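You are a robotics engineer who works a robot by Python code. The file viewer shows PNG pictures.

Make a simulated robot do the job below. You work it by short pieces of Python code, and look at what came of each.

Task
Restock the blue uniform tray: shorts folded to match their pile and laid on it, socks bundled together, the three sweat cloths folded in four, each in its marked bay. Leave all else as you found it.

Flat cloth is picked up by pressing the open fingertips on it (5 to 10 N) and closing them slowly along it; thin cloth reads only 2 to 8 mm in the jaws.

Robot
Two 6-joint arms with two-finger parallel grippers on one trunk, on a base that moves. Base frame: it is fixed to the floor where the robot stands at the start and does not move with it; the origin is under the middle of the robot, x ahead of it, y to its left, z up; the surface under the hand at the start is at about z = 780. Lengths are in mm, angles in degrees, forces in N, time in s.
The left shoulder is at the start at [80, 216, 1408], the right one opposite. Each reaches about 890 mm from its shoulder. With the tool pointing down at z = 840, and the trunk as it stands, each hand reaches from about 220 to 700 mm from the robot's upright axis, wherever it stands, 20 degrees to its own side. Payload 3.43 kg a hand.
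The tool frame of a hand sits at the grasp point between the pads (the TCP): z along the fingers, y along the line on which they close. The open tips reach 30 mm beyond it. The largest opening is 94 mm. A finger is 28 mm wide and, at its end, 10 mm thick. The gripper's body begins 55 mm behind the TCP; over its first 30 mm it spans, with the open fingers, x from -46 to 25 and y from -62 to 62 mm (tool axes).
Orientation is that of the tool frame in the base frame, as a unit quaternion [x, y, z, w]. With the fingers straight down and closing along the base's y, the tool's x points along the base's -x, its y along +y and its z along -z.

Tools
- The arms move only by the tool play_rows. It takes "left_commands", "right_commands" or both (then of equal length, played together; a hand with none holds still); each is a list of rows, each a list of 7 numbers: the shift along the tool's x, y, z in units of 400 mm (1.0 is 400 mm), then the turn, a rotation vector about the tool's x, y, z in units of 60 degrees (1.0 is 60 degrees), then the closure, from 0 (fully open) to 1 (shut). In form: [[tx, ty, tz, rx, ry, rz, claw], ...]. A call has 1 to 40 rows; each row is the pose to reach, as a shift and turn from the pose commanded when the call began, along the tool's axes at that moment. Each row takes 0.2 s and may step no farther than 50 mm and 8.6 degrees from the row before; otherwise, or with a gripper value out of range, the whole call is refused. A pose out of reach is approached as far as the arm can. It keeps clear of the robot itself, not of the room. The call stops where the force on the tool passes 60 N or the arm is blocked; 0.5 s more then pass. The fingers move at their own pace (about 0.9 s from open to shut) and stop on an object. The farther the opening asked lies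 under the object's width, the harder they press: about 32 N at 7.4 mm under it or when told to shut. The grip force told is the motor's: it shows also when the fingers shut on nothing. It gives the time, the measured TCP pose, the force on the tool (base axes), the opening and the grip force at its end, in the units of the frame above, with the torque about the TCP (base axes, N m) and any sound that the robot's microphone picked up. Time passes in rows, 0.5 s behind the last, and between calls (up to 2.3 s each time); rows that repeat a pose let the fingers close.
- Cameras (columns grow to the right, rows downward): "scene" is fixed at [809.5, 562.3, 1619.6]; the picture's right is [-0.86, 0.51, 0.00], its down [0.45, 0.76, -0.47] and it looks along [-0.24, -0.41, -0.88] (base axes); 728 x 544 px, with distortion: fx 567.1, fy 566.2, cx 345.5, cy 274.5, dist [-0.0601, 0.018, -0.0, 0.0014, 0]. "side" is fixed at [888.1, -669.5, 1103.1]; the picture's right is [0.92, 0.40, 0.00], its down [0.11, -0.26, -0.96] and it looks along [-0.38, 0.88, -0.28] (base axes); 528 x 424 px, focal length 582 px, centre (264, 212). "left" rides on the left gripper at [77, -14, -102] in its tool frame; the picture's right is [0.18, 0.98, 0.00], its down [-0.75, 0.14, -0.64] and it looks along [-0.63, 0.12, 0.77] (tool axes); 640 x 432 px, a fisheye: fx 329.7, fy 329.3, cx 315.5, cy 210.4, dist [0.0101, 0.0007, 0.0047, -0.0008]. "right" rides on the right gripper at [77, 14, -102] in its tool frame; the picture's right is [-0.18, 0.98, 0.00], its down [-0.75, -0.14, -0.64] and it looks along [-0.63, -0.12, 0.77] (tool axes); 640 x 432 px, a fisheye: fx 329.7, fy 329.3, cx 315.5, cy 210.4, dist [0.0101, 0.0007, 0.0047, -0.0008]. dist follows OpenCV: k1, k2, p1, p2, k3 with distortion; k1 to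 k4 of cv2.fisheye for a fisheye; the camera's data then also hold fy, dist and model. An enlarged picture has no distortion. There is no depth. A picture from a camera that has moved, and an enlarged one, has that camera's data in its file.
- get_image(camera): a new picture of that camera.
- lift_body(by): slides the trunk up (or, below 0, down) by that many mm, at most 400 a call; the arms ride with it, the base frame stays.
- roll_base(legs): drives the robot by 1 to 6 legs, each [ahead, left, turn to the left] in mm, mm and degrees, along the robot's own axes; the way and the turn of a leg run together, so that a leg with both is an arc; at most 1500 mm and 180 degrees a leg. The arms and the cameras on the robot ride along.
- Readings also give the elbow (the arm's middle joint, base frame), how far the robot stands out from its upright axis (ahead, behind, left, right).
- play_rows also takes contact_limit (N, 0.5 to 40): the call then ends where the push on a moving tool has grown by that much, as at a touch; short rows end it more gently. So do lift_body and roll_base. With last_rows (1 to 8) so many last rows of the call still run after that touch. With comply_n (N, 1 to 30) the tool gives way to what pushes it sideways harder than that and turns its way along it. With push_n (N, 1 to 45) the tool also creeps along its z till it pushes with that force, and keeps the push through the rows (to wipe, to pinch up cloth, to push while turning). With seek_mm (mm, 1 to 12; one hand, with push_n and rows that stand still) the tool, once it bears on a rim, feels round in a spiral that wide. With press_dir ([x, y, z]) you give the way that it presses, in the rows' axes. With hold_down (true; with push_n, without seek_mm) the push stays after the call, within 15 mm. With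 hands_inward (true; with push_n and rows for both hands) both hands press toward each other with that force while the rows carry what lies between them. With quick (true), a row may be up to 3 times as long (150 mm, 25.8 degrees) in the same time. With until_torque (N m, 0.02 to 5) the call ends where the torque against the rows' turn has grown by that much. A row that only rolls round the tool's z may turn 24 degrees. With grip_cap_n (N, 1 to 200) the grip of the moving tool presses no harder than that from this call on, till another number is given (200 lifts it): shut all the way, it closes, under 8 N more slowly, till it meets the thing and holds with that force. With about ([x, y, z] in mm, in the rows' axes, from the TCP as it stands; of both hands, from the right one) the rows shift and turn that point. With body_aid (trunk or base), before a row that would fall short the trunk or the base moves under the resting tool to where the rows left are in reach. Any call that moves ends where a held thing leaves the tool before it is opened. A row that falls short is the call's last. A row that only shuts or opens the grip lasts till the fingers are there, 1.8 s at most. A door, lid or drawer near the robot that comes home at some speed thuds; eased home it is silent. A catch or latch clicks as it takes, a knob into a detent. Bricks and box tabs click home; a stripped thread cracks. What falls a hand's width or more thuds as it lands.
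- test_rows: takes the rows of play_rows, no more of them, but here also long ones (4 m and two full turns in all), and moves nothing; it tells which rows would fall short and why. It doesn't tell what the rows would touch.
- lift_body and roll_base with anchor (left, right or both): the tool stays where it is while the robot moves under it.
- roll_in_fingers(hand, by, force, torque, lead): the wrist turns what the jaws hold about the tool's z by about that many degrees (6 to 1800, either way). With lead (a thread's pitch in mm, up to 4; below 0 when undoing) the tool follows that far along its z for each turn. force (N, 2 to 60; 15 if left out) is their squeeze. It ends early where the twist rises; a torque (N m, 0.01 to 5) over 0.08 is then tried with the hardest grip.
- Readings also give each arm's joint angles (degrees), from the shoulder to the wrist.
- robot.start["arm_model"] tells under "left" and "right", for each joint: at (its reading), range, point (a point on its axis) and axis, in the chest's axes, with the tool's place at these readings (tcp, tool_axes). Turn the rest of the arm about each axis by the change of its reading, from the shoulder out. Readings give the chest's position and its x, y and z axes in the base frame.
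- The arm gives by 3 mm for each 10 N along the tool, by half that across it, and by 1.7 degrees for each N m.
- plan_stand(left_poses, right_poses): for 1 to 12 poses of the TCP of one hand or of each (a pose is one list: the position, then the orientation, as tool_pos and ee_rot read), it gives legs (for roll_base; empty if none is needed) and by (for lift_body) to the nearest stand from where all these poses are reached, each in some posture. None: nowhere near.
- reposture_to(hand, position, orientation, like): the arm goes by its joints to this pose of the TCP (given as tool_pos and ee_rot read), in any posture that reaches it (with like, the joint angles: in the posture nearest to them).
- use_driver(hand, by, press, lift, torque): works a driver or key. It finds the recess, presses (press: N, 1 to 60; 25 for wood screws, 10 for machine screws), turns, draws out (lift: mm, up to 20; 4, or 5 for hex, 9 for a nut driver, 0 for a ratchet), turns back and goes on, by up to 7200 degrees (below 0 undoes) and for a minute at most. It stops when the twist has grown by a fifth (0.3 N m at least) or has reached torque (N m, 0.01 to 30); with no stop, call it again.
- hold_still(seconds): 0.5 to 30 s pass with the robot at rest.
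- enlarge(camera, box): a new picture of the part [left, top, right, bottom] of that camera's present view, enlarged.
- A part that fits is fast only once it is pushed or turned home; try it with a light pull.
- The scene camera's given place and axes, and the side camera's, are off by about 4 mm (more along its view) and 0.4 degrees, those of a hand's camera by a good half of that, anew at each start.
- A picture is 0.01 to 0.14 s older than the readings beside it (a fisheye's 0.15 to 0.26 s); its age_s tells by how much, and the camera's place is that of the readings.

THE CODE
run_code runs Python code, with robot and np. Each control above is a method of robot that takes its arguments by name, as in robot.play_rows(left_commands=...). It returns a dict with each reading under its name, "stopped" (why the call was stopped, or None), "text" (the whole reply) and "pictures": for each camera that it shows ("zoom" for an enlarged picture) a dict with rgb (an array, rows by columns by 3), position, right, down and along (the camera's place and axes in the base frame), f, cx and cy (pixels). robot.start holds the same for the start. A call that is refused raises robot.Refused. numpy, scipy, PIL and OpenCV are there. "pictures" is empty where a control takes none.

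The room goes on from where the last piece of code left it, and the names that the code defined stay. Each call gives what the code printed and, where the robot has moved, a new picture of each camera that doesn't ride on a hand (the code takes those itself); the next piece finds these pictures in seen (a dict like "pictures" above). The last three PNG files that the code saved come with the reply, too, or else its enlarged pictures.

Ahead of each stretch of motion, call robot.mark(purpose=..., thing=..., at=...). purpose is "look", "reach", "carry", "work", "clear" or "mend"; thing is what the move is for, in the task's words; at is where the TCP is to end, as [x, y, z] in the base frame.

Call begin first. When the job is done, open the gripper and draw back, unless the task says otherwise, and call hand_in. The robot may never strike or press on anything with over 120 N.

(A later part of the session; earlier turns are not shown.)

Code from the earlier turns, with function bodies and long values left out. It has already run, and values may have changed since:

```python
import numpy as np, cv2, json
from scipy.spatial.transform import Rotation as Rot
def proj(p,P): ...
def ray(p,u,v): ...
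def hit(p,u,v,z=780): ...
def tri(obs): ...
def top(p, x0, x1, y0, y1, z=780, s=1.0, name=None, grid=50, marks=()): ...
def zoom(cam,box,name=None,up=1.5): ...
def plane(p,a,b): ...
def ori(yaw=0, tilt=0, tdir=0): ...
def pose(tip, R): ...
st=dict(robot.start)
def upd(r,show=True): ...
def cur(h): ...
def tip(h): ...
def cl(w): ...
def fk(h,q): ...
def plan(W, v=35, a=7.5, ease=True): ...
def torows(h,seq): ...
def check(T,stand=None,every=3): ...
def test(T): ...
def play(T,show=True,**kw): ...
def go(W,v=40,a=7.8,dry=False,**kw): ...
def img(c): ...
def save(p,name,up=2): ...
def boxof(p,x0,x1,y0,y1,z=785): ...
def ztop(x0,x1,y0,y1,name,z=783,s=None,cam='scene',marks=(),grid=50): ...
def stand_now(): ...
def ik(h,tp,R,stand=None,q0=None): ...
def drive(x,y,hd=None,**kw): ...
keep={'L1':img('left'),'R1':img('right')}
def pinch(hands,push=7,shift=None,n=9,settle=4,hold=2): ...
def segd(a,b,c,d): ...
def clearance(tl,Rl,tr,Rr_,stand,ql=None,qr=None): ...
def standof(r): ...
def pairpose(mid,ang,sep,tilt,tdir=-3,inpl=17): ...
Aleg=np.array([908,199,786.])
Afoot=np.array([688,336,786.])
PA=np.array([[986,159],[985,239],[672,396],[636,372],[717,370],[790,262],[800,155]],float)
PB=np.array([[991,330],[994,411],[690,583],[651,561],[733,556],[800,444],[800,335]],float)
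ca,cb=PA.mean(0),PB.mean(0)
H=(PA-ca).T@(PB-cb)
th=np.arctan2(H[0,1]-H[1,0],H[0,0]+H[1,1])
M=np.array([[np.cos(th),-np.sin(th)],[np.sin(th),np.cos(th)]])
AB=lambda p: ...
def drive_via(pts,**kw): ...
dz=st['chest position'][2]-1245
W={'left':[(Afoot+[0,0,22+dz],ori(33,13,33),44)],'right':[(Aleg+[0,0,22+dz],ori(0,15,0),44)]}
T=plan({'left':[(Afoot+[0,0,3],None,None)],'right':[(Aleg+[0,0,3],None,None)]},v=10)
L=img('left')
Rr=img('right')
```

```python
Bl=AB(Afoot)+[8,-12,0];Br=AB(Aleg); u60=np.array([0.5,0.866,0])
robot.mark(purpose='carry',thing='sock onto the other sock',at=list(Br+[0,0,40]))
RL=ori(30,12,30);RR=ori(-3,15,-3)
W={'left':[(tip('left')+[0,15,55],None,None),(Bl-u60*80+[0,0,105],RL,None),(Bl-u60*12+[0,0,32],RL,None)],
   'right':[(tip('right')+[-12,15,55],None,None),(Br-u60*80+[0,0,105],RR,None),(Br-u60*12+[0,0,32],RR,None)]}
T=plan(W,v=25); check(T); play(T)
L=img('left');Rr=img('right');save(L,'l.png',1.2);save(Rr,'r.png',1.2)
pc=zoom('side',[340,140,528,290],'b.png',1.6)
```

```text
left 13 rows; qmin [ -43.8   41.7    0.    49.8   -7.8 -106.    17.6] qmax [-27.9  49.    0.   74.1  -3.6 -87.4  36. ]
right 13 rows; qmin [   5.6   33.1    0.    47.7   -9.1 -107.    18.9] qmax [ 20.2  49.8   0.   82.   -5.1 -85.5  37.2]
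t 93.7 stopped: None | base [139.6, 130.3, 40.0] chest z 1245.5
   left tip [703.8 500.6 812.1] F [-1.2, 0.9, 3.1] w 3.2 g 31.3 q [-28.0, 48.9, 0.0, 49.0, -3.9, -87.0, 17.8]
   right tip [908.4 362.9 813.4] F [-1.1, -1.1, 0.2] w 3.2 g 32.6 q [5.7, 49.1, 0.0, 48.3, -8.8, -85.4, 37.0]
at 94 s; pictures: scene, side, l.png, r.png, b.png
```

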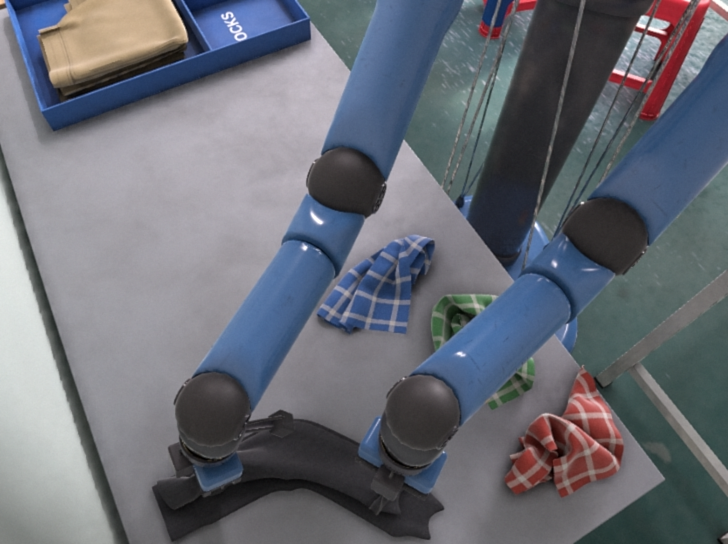

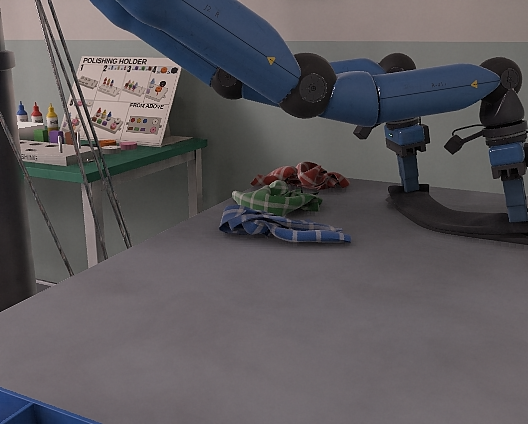

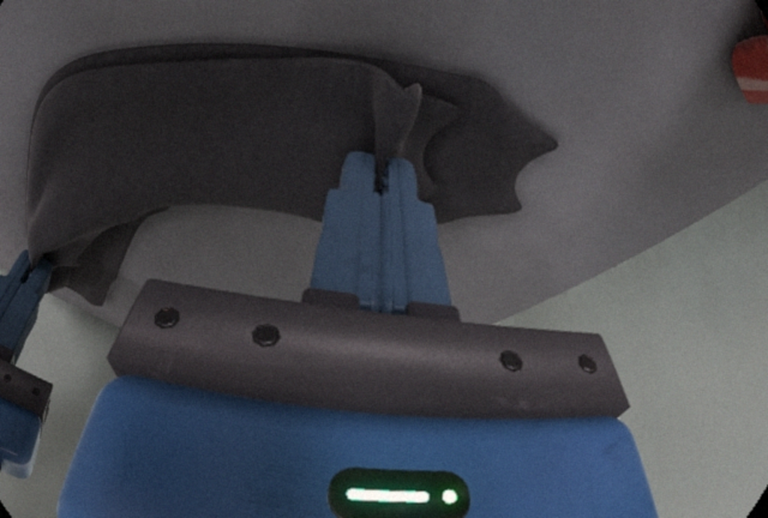

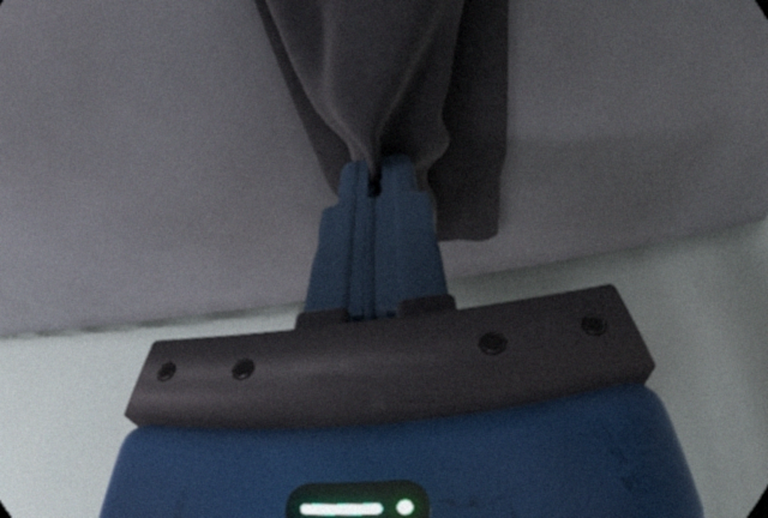

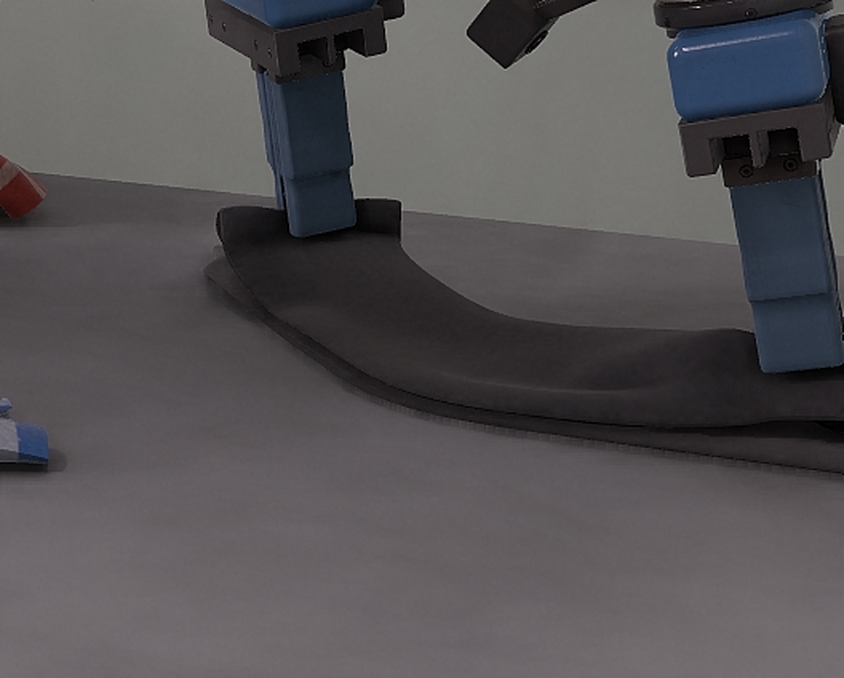

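```python
T=plan({'left':[([705,513,790],None,None)],'right':[([913,373,790.5],None,None)]},v=12); play(T,show=False)
robot.mark(purpose='clear',thing='socks',at=[785,393,850])
W={'left':[(None,None,46),([703,513,820],None,55),([620,500,880],ori(35,8,35),70),([500,470,900],ori(40,0),70)],
   'right':[(None,None,46),([908,373,820],None,52),([850,382,840],ori(30,8,20),58),([783,392,825],ori(62),62)]}
T=plan(W,v=30); check(T); play(T)
Rr=img('right');save(Rr,'r.png',1.5)
pc=zoom('side',[340,140,528,290],'b.png',1.4)
```

```text
short left 9 14.7 [ -25.5   35.7    0.    86.7   -2.6 -115.    20.5]
  short left 12 76.5 [ -24.5   23.6    0.   101.5   -0.4 -115.    23.8]
  short left 13 82.6 [ -24.3   21.8    0.   103.5   -0.  -115.    24.3]
left 14 rows; qmin [ -26.8   21.8    0.    42.1   -3.7 -115.    16.5] qmax [-24.3  50.4   0.  103.5  -0.  -81.5  24.3]
right 14 rows; qmin [  -0.1   41.7    0.    37.2   -9.2 -107.5  -21.8] qmax [  5.1  52.7   0.   65.8   0.  -78.1  38.8]
t 102.6 stopped: None | base [139.6, 130.3, 40.0] chest z 1245.5
   left tip [605.8 497.2 882.9] F [-0.6, -0.3, 0.2] w 69.4 g 0.2 q [-25.6, 37.3, 0.0, 84.7, -2.6, -115.2, 19.8]
   right tip [832.2 385.  837.8] F [0.3, -0.3, 0.3] w 59.2 g 0.0 q [2.9, 44.2, 0.0, 63.3, -1.3, -101.9, -2.1]
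at 103 s; pictures: scene, side, r.png, b.png
```

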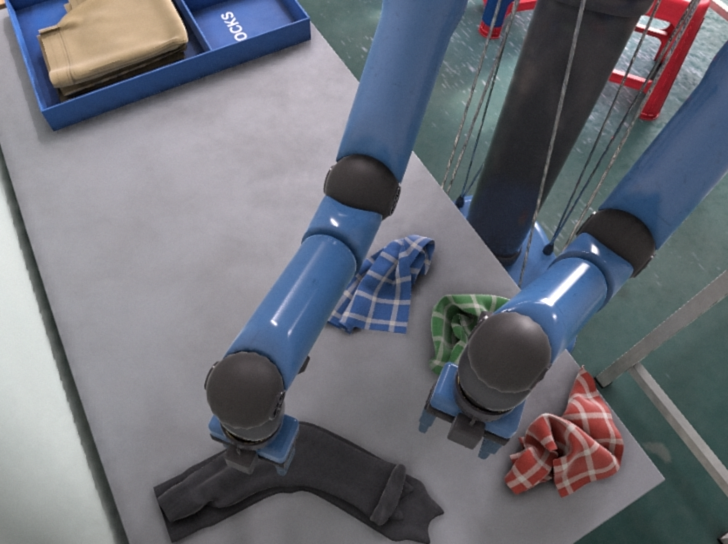

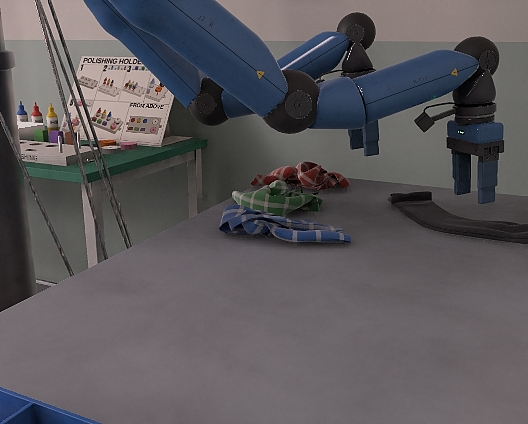

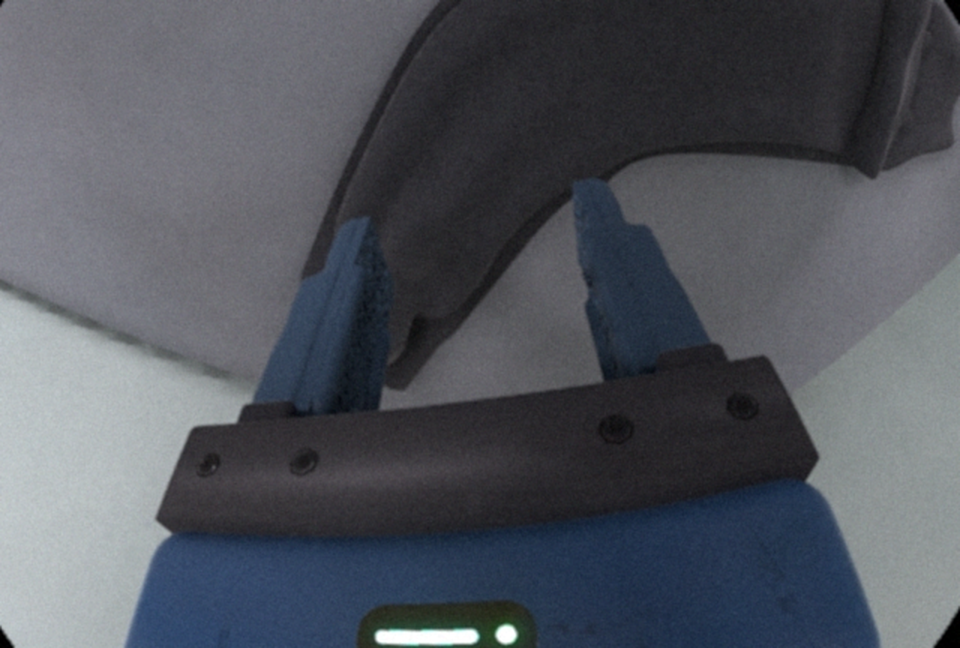

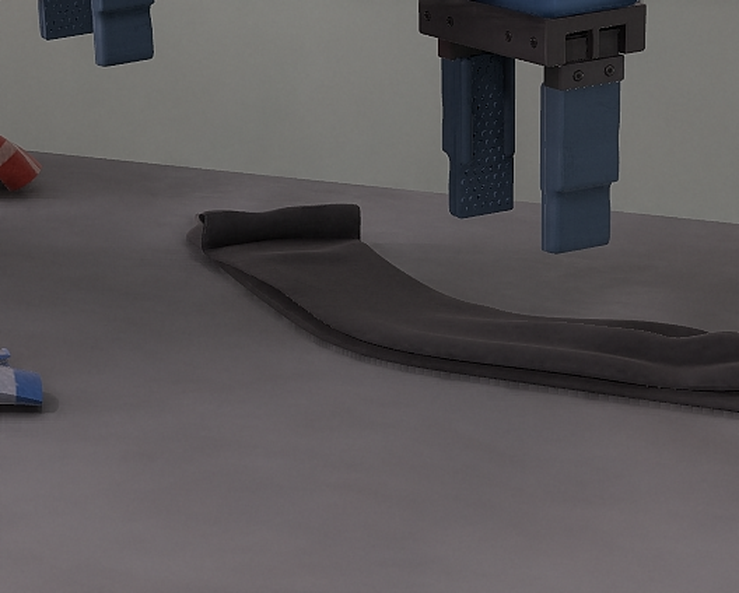

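```python
def ok(T,stand=None,every=2,verbose=False,minclear=92):
    good=True; n=len(next(iter(T.values()))); idx=sorted(set(list(range(0,n,every))+[n-1])); q={h:np.array(st[h+'_joint angles']) for h in('left','right')}; mc=1e9
    for i in idx:
        P={}
        for h in('left','right'):
            if h in T: p,R,c=T[h][i]
            else: p,R=cur(h)
            P[h]=(p+R.apply([0,0,30]),R)
        ql,el,qr,er,D=clearance(*P['left'],*P['right'],stand,q['left'],q['right']); q={'left':ql,'right':qr}; mc=min(mc,D.min())
        for h,e in(('left',el),('right',er)):
            if h in T and (e>1.5 or q[h][3]<10): good=False; print('  SHORT',h,i,round(e,1),q[h],P[h][0])
        if verbose: print(i,ql,qr,D.min().round())
    if mc<minclear: good=False; print('  CLOSE',mc)
    return good
def run(W,v=40,a=7.8,show=True,minclear=92,**kw):
    T=plan(W,v,a)
    if not ok(T,minclear=minclear): raise RuntimeError('path not run')
    return play(T,show=show,**kw)
robot.mark(purpose='reach',thing='socks (heels)',at=[783,392,817])
run({'right':[([786,392,812],ori(60),62),([783,392,789],ori(62),62)]},v=22)
r=pinch(['right'],9,None,n=10,settle=4,hold=3)
Rr=img('right');save(Rr,'r.png',1.2)
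```

```text
t 104.5 stopped: None | base [139.6, 130.3, 40.0] chest z 1245.5
   left tip [605.9 497.3 882.9] F [-0.7, -0.3, 0.6] w 69.4 g 0.0 q [-25.6, 37.3, 0.0, 84.6, -2.6, -115.1, 19.8]
   right tip [783.  392.1 790.1] F [1.1, -0.7, 1.3] w 62.2 g 0.0 q [-0.1, 40.8, 0.0, 61.3, 0.1, -102.2, -21.5]
t 114.9 stopped: None | base [139.6, 130.3, 40.0] chest z 1245.5
   left tip [605.  497.  883.6] F [-1.1, 0.3, 0.0] w 69.4 g 0.2 q [-25.6, 37.3, 0.0, 84.6, -2.6, -115.1, 19.8]
   right tip [782.6 392.2 784.4] F [0.1, -1.4, 9.5] w 7.8 g 9.6 q [0.0, 40.4, 0.0, 60.8, 0.1, -100.9, -21.4]
at 115 s; pictures: scene, side, r.png
```

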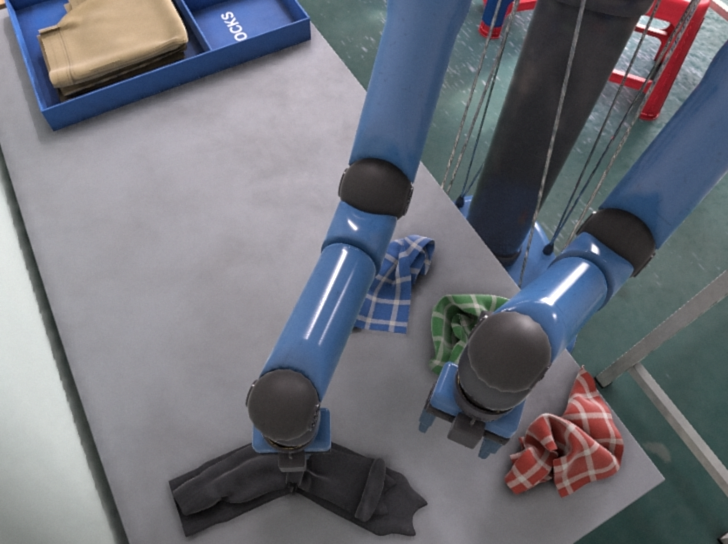

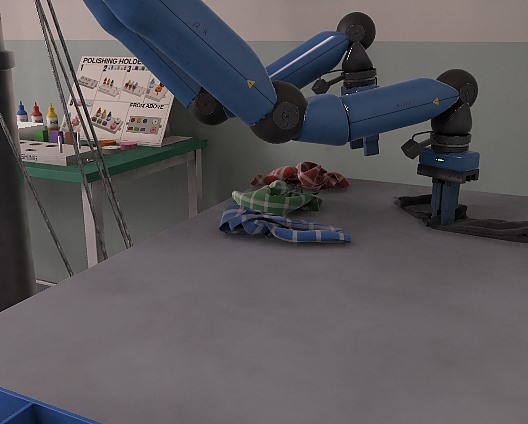

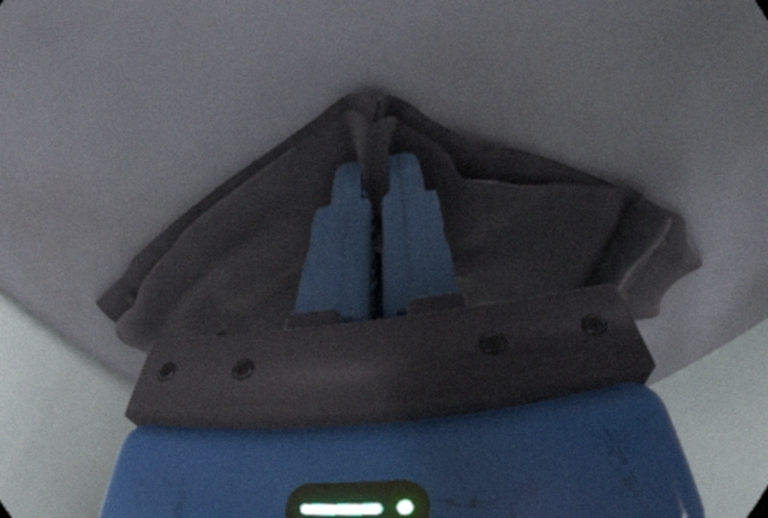

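```python
robot.mark(purpose='carry',thing='socks (fold at the heel)',at=[560,-60,820])
upd(robot.lift_body(by=235))
drive(85,-110,0)
Rr=img('right');save(Rr,'r.png',1.2)
```

```text
t 118.4 stopped: None | base [139.6, 130.3, 40.0] chest z 1479.7
   left tip [ 606.   497.4 1117.2] F [0.6, -0.8, -1.7] w 69.4 g 0.1 q [-25.6, 37.3, 0.0, 84.7, -2.6, -115.2, 19.8]
   right tip [ 783.1  392.  1013.5] F [0.0, -0.4, 0.0] w 7.6 g 8.4 q [0.0, 40.3, 0.0, 60.2, 0.1, -100.5, -21.5]
t 121.3 stopped: None | base [79.5, -112.0, -0.7] chest z 1479.8
   left tip [ 678.9 -138.2 1116.9] F [1.4, 0.6, 2.8] w 69.4 g 0.0 q [-25.6, 37.3, 0.0, 84.8, -2.6, -115.3, 19.8]
   right tip [ 744.2 -334.1 1014.2] F [-0.3, -0.9, -0.8] w 7.6 g 7.9 q [0.0, 40.4, 0.0, 60.3, 0.1, -100.6, -21.5]
at 122 s; pictures: scene, side, r.png
```

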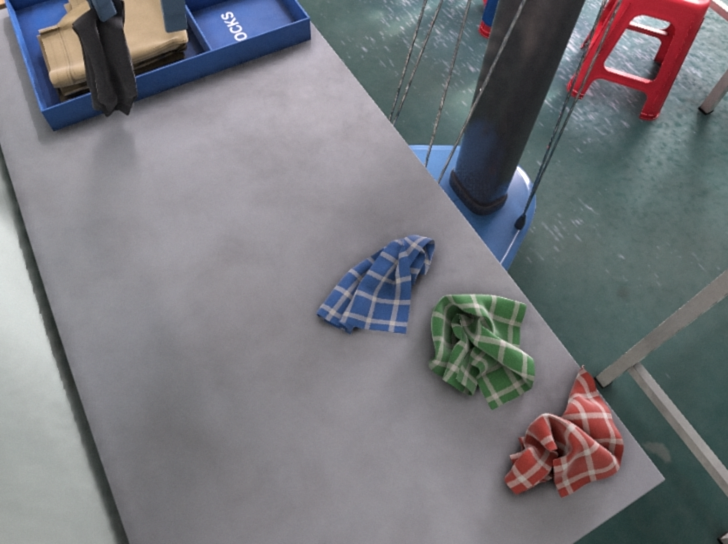

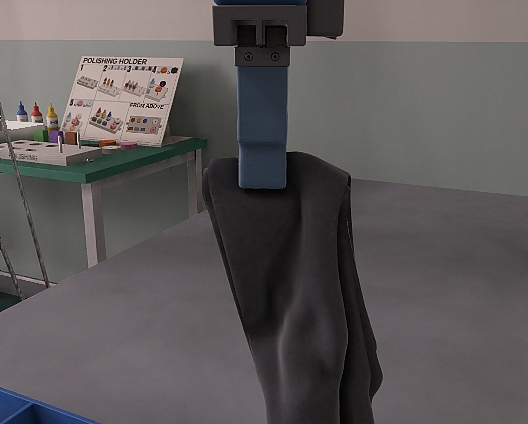

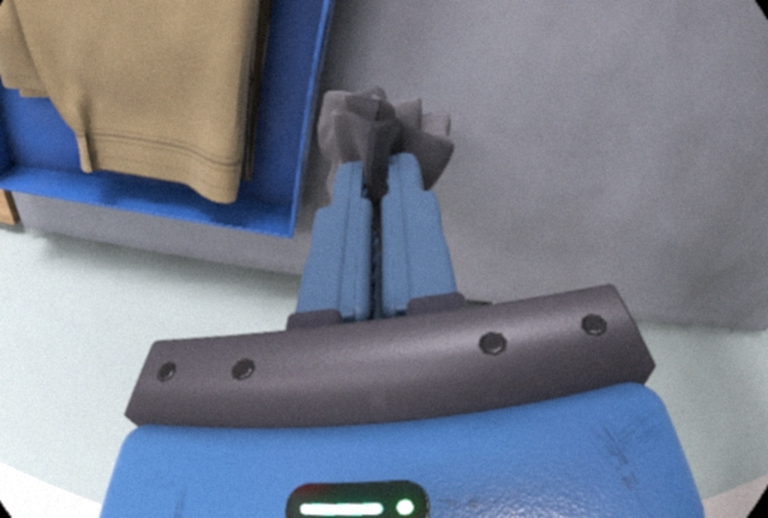

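```python
W={'right':[([640,-315,995],ori(0),None),([600,-285,968],ori(-8,5,-90),None),([595,-240,940],ori(-8,12,-90),None),([592,-165,865],ori(-8,25,-90),None),([590,-100,806],ori(-8,35,-90),None),([590,-88,800],ori(-8,35,-90),None)],
   'left':[([620,0,1080],ori(0,10),None),([580,100,1050],ori(0,5),None),([550,180,1020],ori(0),None),([520,260,1000],ori(0),None),([500,310,990],ori(0),None),([500,320,990],ori(0),None)]}
run(W,v=28)
robot.mark(purpose='reach',thing='socks (middle of the doubled pair)',at=[592,-180,820])
run({'right':[([590,-88,803],None,24),([590,-70,822],None,40),([590,-110,865],ori(-4,18,-90),70),([592,-178,860],ori(0),84)]},v=28)
Rr=img('right');save(Rr,'r.png',1.2)
_=ztop(480,720,-340,-20,'a.png',z=795,s=3)
```

```text
SHORT left 0 2.6 [ -24.9   35.1    0.    87.6   -2.9 -115.    19.6] [ 673.5 -126.  1113.9]
  SHORT left 2 8.4 [ -21.2   27.3    0.    97.7   -3.6 -115.    18.1] [ 652.3  -76.9 1101.2]
  SHORT left 4 11.1 [ -16.5   20.7    0.   105.2   -3.2 -115.    15.2] [ 631.4  -27.5 1087.7]
  SHORT left 6 11.6 [ -10.7   15.3    0.   110.6   -2.1 -115.    10.3] [ 611.    21.9 1073.8]
  SHORT left 8 17.2 [  -3.9   11.5    0.   112.5   -0.6 -115.     4.2] [ 591.    71.8 1059.1]
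  SHORT left 10 21.0 [   3.3    9.1    0.   112.2    0.2 -115.    -2.6] [ 571.9  121.4 1042.2]
  SHORT left 12 21.6 [  10.5    8.     0.   109.9    0.  -115.    -9.9] [ 553.6  170.4 1023.1]
  SHORT left 14 13.9 [  17.7    7.1    0.   109.7   -0.  -115.   -17. ] [ 536.5  216.4 1010.1]
  SHORT left 16 8.0 [  23.3    7.1    0.   108.9   -0.  -115.   -22.7] [ 523.2  251.8 1001.8]
  SHORT left 18 2.6 [  28.3    7.1    0.   108.2   -0.  -115.   -27.6] [508.8 281.9 994.2]
  SHORT right 18 3.1 [-36.5  44.3   0.   12.5 -24.9 -76.8  53.9] [ 590.9 -137.5  837.4]
  SHORT right 20 48.3 [-41.   43.1   0.   12.5 -26.  -76.1  58.4] [590.  -96.7 804.1]
  SHORT right 21 54.2 [-41.6  43.1   0.   12.5 -25.7 -75.7  58.9] [590. -88. 800.]
Traceback (most recent call last):
  File "code35", line 4, in <module>
    run(W,v=28)
    ~~~^^^^^^^^
  File "code33", line 18, in run
    if not ok(T,minclear=minclear): raise RuntimeError('path not run')
                                    ^^^^^^^^^^^^^^^^^^^^^^^^^^^^^^^^^^
RuntimeError: path not run
at 122 s; pictures: none, as the robot has not moved
```

```python
run({'right':[([600,-305,1068],ori(-8,14,0),None)],'left':[([520,300,1050],ori(0,18),None)]},v=42,show=False) if ok(plan({'right':[([600,-305,1068],ori(-8,14,0),None)],'left':[([520,300,1050],ori(0,18),None)]})) else print('no')
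```

```text
SHORT left 0 4.7 [ -24.4   34.9    0.    87.7   -2.6 -115.    18.8] [ 673.2 -122.4 1114.5]
  SHORT left 2 14.8 [ -19.    26.2    0.    99.4   -2.6 -115.    14.1] [ 650.2  -59.1 1104.9]
  SHORT left 4 16.7 [ -12.4   18.7    0.   109.    -1.9 -115.     8.5] [ 627.3    4.2 1095.2]
  SHORT left 6 12.8 [  -4.3   12.6    0.   116.3   -0.5 -115.     1.9] [ 604.3   67.4 1085.5]
  SHORT left 8 5.3 [   5.3    8.3    0.   121.2    1.7 -115.    -5.7] [ 581.4  130.7 1075.9]
no
at 122 s; pictures: none, as the robot has not moved
```

```python
run({'right':[([700,-325,1035],ori(12,6,0),None),([600,-305,1068],ori(-8,16,0),None)],'left':[([640,-20,1075],ori(0,16),None),([520,300,1040],ori(0,20),None)]},v=42,show=False)
upd(robot.lift_body(by=-88))
run({'right':[([598,-280,962],ori(-8,5,-60),None),([595,-240,935],ori(-8,12,-90),None),([592,-165,862],ori(-8,24,-90),None),([590,-102,808],ori(-8,32,-90),None),([590,-90,803],ori(-8,32,-90),None)]},v=26)
robot.mark(purpose='reach',thing='socks (middle of the doubled pair)',at=[592,-180,820])
run({'right':[([590,-90,806],None,22),([590,-72,824],None,38),([590,-105,868],ori(-4,18,-90),70),([592,-178,865],ori(0),84)]},v=28)
Rr=img('right');save(Rr,'r.png',1.2)
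_=ztop(480,720,-340,-20,'a.png',z=795,s=3)
```

```text
t 128.8 stopped: None | base [79.4, -112.3, -0.7] chest z 1392.0
   left tip [518.1 298.6 953.2] F [0.5, 0.3, 0.2] w 69.4 g 0.1 q [36.6, 2.2, 0.0, 121.0, 12.2, -106.4, -30.8]
   right tip [ 598.6 -306.6  981. ] F [-2.7, -1.8, 1.0] w 7.4 g 8.7 q [-4.1, 10.0, 0.0, 117.8, -0.9, -111.5, 10.8]
  SHORT right 2 22.6 [ -11.3   16.4    0.   102.2   -6.9 -115.    15.4] [ 597.6 -272.3  956.8]
  SHORT right 4 13.5 [ -19.3   18.6    0.    94.3  -13.8 -115.    20.9] [ 594.7 -235.   930.9]
Traceback (most recent call last):
  File "code37", line 4, in <module>
    run({'right':[([598,-280,962],ori(-8,5,-60),None),([595,-240,935],ori(-8,12,-90),None),([592,-165,862],ori(-8,24,-90),None),([590,-102,808],ori(-8,32,-90),None),([590,-90,803],ori(-8,32,-90),None)]},v=26)
    ~~~^^^^^^^^^^^^^^^^^^^^^^^^^^^^^^^^^^^^^^^^^^^^^^^^^^^^^^^^^^^^^^^^^^^^^^^^^^^^^^^^^^^^^^^^^^^^^^^^^^^^^^^^^^^^^^^^^^^^^^^^^^^^^^^^^^^^^^^^^^^^^^^^^^^^^^^^^^^^^^^^^^^^^^^^^^^^^^^^^^^^^^^^^^^^^^^^^^^^^^^^^
  File "code33", line 18, in run
    if not ok(T,minclear=minclear): raise RuntimeError('path not run')
                                    ^^^^^^^^^^^^^^^^^^^^^^^^^^^^^^^^^^
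RuntimeError: path not run
at 129 s; pictures: scene, side
```

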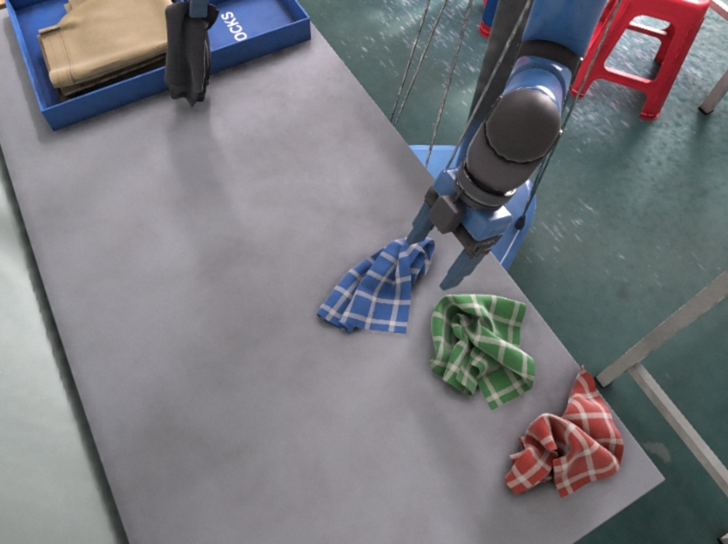

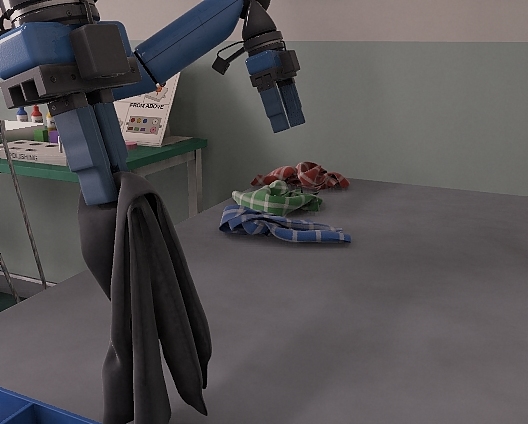

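```python
def shoulder(h,stand=None):
    s=stand_now() if stand is None else stand
    return Rot.from_euler('z',s[2],degrees=True).apply([80,216 if h=='left' else -216,0])+[s[0],s[1],s[3]]
def fit(h,p,R,stand=None,lim=111,tdir=None):
    d=np.array(p)-shoulder(h,stand); a=np.arctan2(d[1],d[0]) if tdir is None else np.radians(tdir); q=None
    for t in range(0,80,2):
        R2=Rot.from_rotvec(np.array([np.sin(a),-np.cos(a),0])*np.radians(t))*R
        q,e,_=ik(h,p,R2,stand,q)
        if e<1 and abs(q[5])<=lim and 22<q[3]<144: return R2
    raise RuntimeError(f'no fit {h} {p}')
def wp(h,p,R,o=None,**kw): return (p,fit(h,p,R,**kw),o)
robot.mark(purpose='carry',thing='socks (fold at the heel)',at=[590,-50,830])
run({'right':[wp('right',*a) for a in[([598,-250,960],ori(-8,5,-90)),([595,-195,932],ori(-8,12,-90)),([590,-125,862],ori(-8,22,-90)),([586,-68,808],ori(-8,28,-90)),([585,-55,803],ori(-8,28,-90))]]},v=26)
robot.mark(purpose='reach',thing='socks (middle of the doubled pair)',at=[588,-145,820])
run({'right':[([585,-55,806],None,22),([583,-38,824],None,38),wp('right',[585,-70,868],ori(-4,16,-90),70),wp('right',[588,-142,865],ori(0),84)]},v=28)
Rr=img('right');save(Rr,'r.png',1.2)
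_=ztop(480,720,-300,20,'a.png',z=795,s=3)
```

```text
t 133.2 stopped: None | base [79.3, -112.3, -0.7] chest z 1392.0
   left tip [517.8 297.9 953. ] F [-0.1, 0.5, -0.9] w 69.4 g 0.1 q [36.6, 2.1, 0.0, 121.0, 12.2, -106.4, -30.8]
   right tip [585.  -55.4 802.4] F [0.3, -0.6, 0.9] w 7.2 g 8.1 q [-43.0, 41.8, 0.0, 30.4, -20.7, -88.3, 55.0]
t 135.6 stopped: None | base [79.3, -112.3, -0.7] chest z 1392.0
   left tip [518.1 298.6 952.5] F [1.9, 0.6, 1.2] w 69.4 g 0.1 q [36.6, 2.1, 0.0, 121.0, 12.2, -106.3, -30.8]
   right tip [ 588.4 -141.3  865.3] F [0.4, 0.2, 0.1] w 84.4 g 0.1 q [-24.5, 18.4, 0.0, 85.5, -0.2, -103.8, 24.0]
at 136 s; pictures: scene, side, r.png, a.png
```

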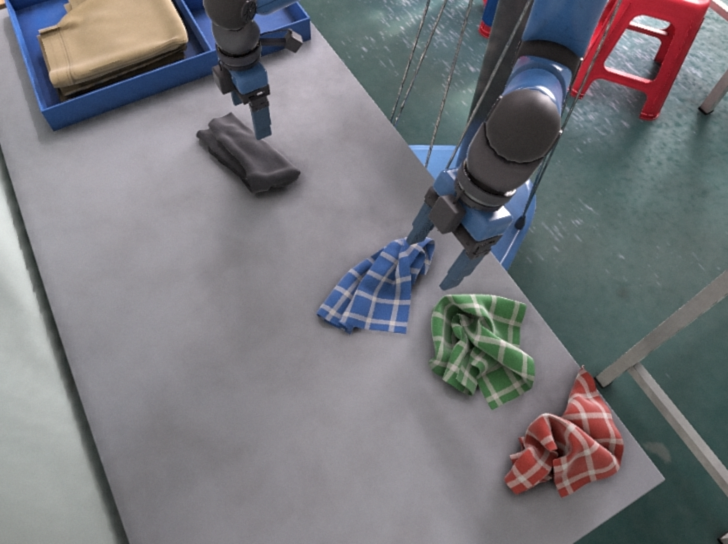

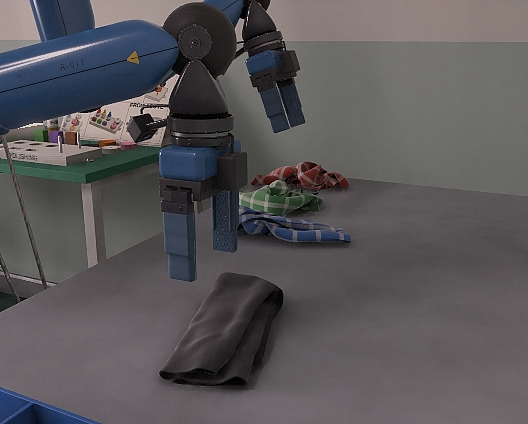

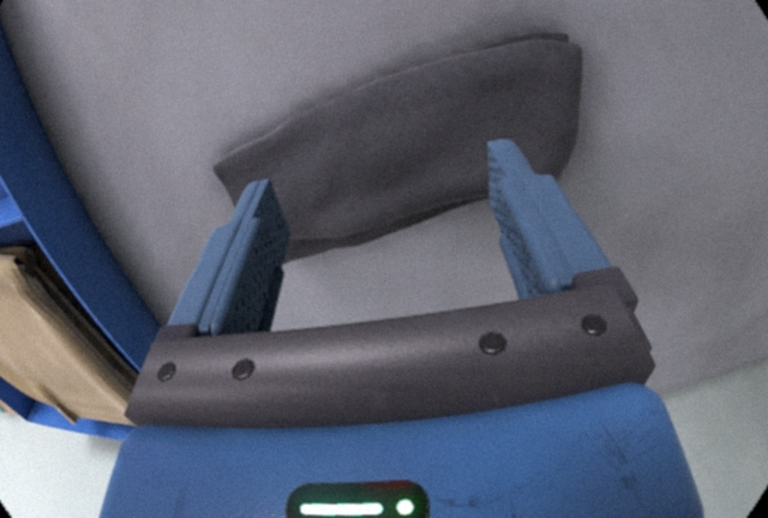

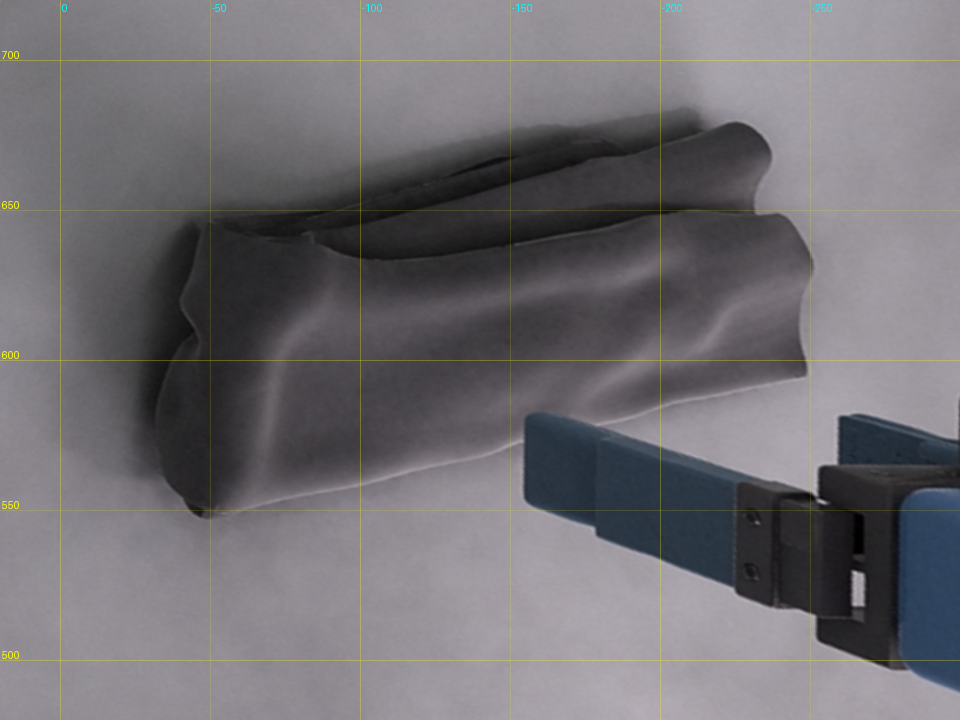

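```python
run({'right':[([611,-138,825],ori(10),84),([613,-138,795],ori(11),84)]},v=20)
r=pinch(['right'],10,None,n=12,settle=5,hold=3)
Rr=img('right');save(Rr,'r0.png',1.0)
robot.mark(purpose='carry',thing='socks bundle',at=[457,-505,845])
run({'right':[([610,-142,840],None,None),wp('right',[575,-210,925],ori(5))]},v=30)
Rr=img('right');save(Rr,'r.png',1.0)
pc=zoom('side',[40,140,300,400],'b.png',1.4)
```

```text
t 137.6 stopped: None | base [79.3, -112.3, -0.7] chest z 1392.0
   left tip [518.1 298.4 952.6] F [1.9, 0.5, 1.1] w 69.4 g 0.0 q [36.6, 2.1, 0.0, 121.0, 12.2, -106.3, -30.8]
   right tip [ 612.8 -138.   795.3] F [-1.5, -0.7, 1.7] w 80.4 g 0.6 q [-23.6, 22.8, 0.0, 66.3, 0.1, -89.2, 11.6]
t 142.5 stopped: None | base [79.3, -112.3, -0.7] chest z 1392.1
   left tip [517.  298.5 953.1] F [2.0, 0.8, 0.0] w 69.4 g 0.1 q [36.6, 2.1, 0.0, 121.0, 12.2, -106.3, -30.8]
   right tip [ 613.9 -137.2  789.8] F [-0.1, -0.9, 10.2] w 15.2 g 32.1 q [-23.6, 23.3, 0.0, 64.4, 0.0, -87.7, 11.7]
t 144.5 stopped: None | base [79.3, -112.3, -0.7] chest z 1392.0
   left tip [518.3 298.5 952.6] F [1.8, 0.8, 0.6] w 69.4 g 0.1 q [36.6, 2.1, 0.0, 121.0, 12.2, -106.4, -30.8]
   right tip [ 574.2 -210.4  920.6] F [-0.4, -0.7, -1.2] w 14.8 g 31.9 q [-16.7, 9.9, 0.0, 107.3, 0.0, -109.3, 11.0]
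at 145 s; pictures: scene, side, r0.png, r.png, b.png
```

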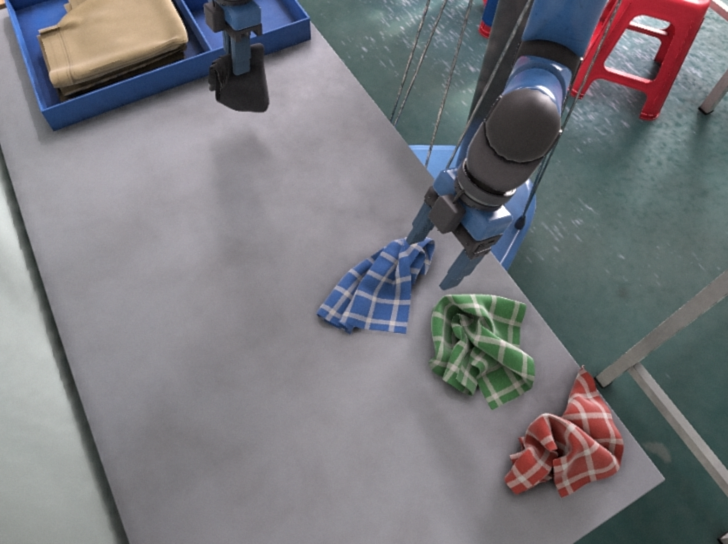

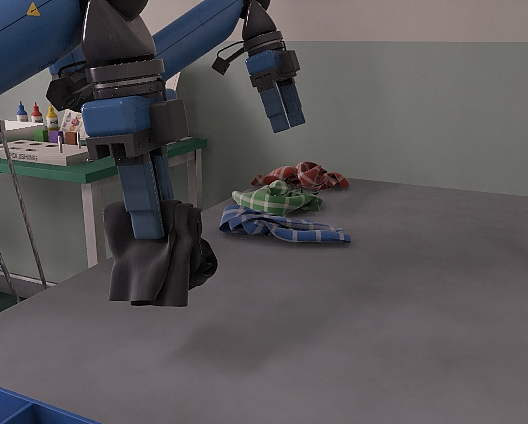

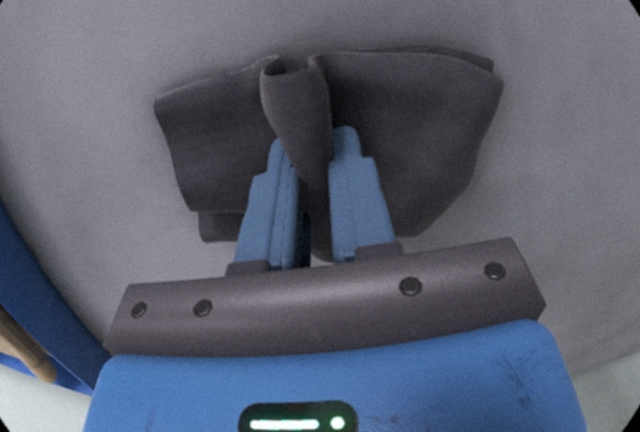

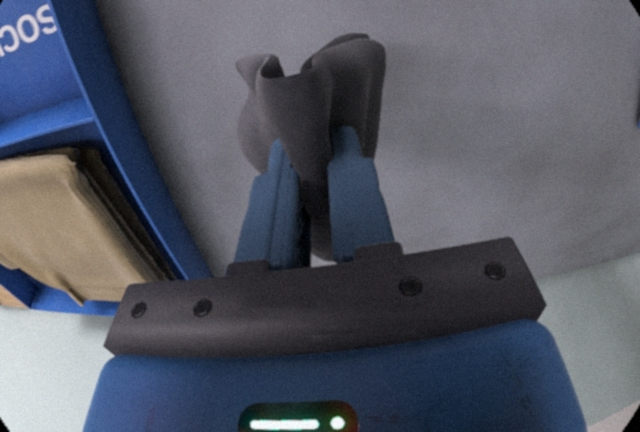

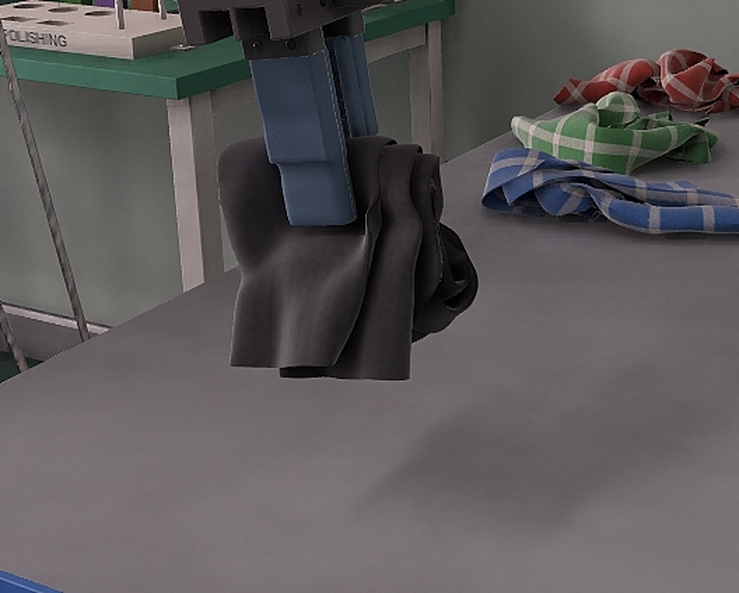

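```python
run({'right':[wp('right',*a) for a in[([500,-370,925],ori(0)),([460,-425,885],ori(-3)),([458,-440,842],ori(-3,8,87)),([456,-485,824],ori(-3,22,87)),([455,-515,810],ori(-3,31,87))]]},v=30)
robot.mark(purpose='clear',thing='socks bundle',at=[470,-500,950])
run({'right':[([455,-516,812],None,34),([455,-534,840],None,42),wp('right',[460,-530,885],ori(-3,22,87),50),wp('right',[470,-470,930],ori(0),60)]},v=25)
Rr=img('right');save(Rr,'r.png',1.4)
z1=zoom('scene',[150,0,330,110],'a.png',1.2)
```

```text
t 149.3 stopped: None | base [79.3, -112.3, -0.7] chest z 1392.0
   left tip [518.  298.3 952.7] F [2.1, -1.0, 2.3] w 69.4 g 0.0 q [36.6, 2.1, 0.0, 121.0, 12.2, -106.3, -30.8]
   right tip [ 453.4 -515.1  809.2] F [-2.6, -0.8, 2.4] w 14.6 g 32.5 q [46.4, 8.8, 0.0, 83.1, 23.7, -110.6, -39.3]
t 150.6 stopped: None | base [79.3, -112.3, -0.7] chest z 1392.0
   left tip [517.9 298.5 952.7] F [2.4, -0.7, 2.5] w 69.4 g 0.0 q [36.6, 2.1, 0.0, 121.0, 12.2, -106.3, -30.8]
   right tip [ 456.1 -532.   839.6] F [-1.5, -1.8, 0.3] w 44.2 g 0.1 q [47.9, 10.6, 0.0, 86.3, 24.3, -115.1, -38.7]
at 151 s; pictures: scene, side, r.png, a.png
```

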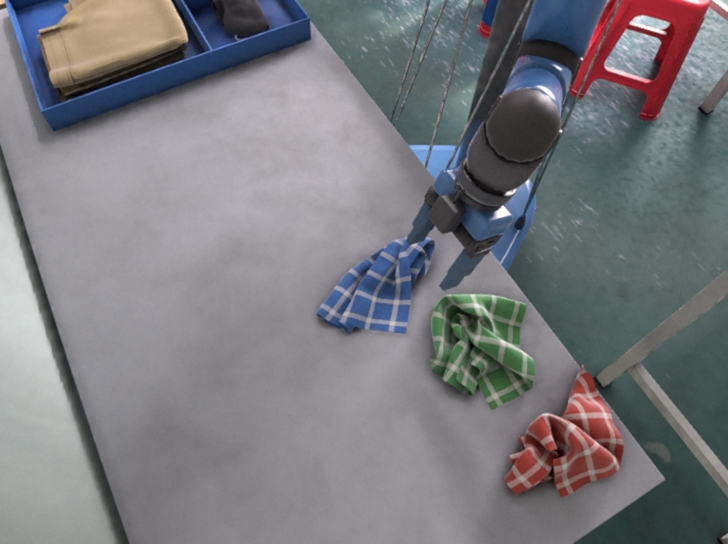

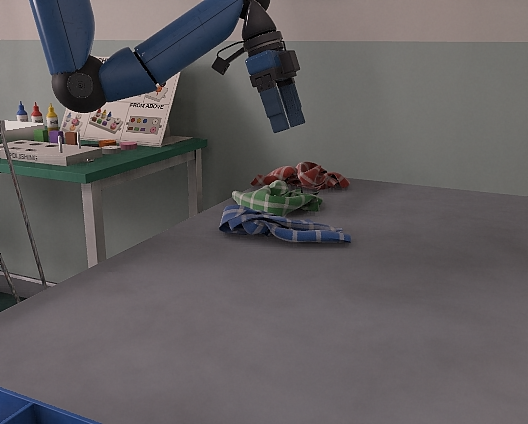

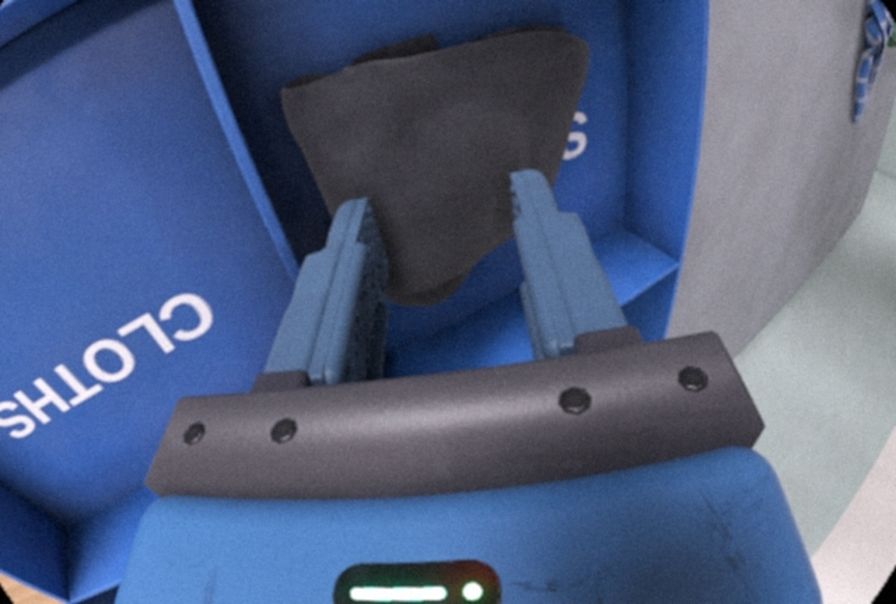

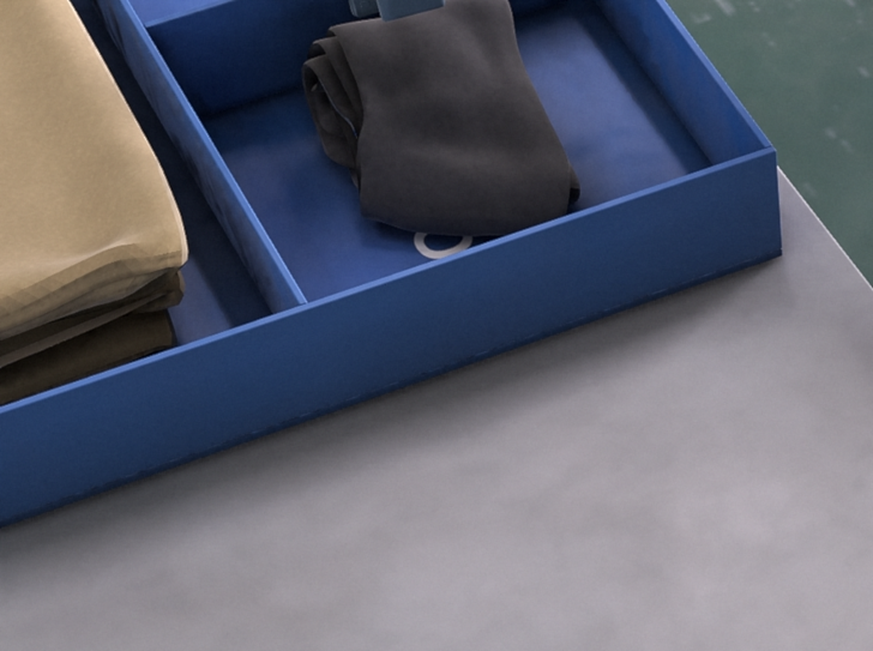

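```python
zb=ztop(400,680,130,340,'a.png',z=790,s=4)
zsb=zoom('side',[205,175,365,265],'b.png',2.2)
L=img('left');save(L,'l.png',1.6)
```

```text
at 151 s; pictures: a.png, b.png, l.png
```

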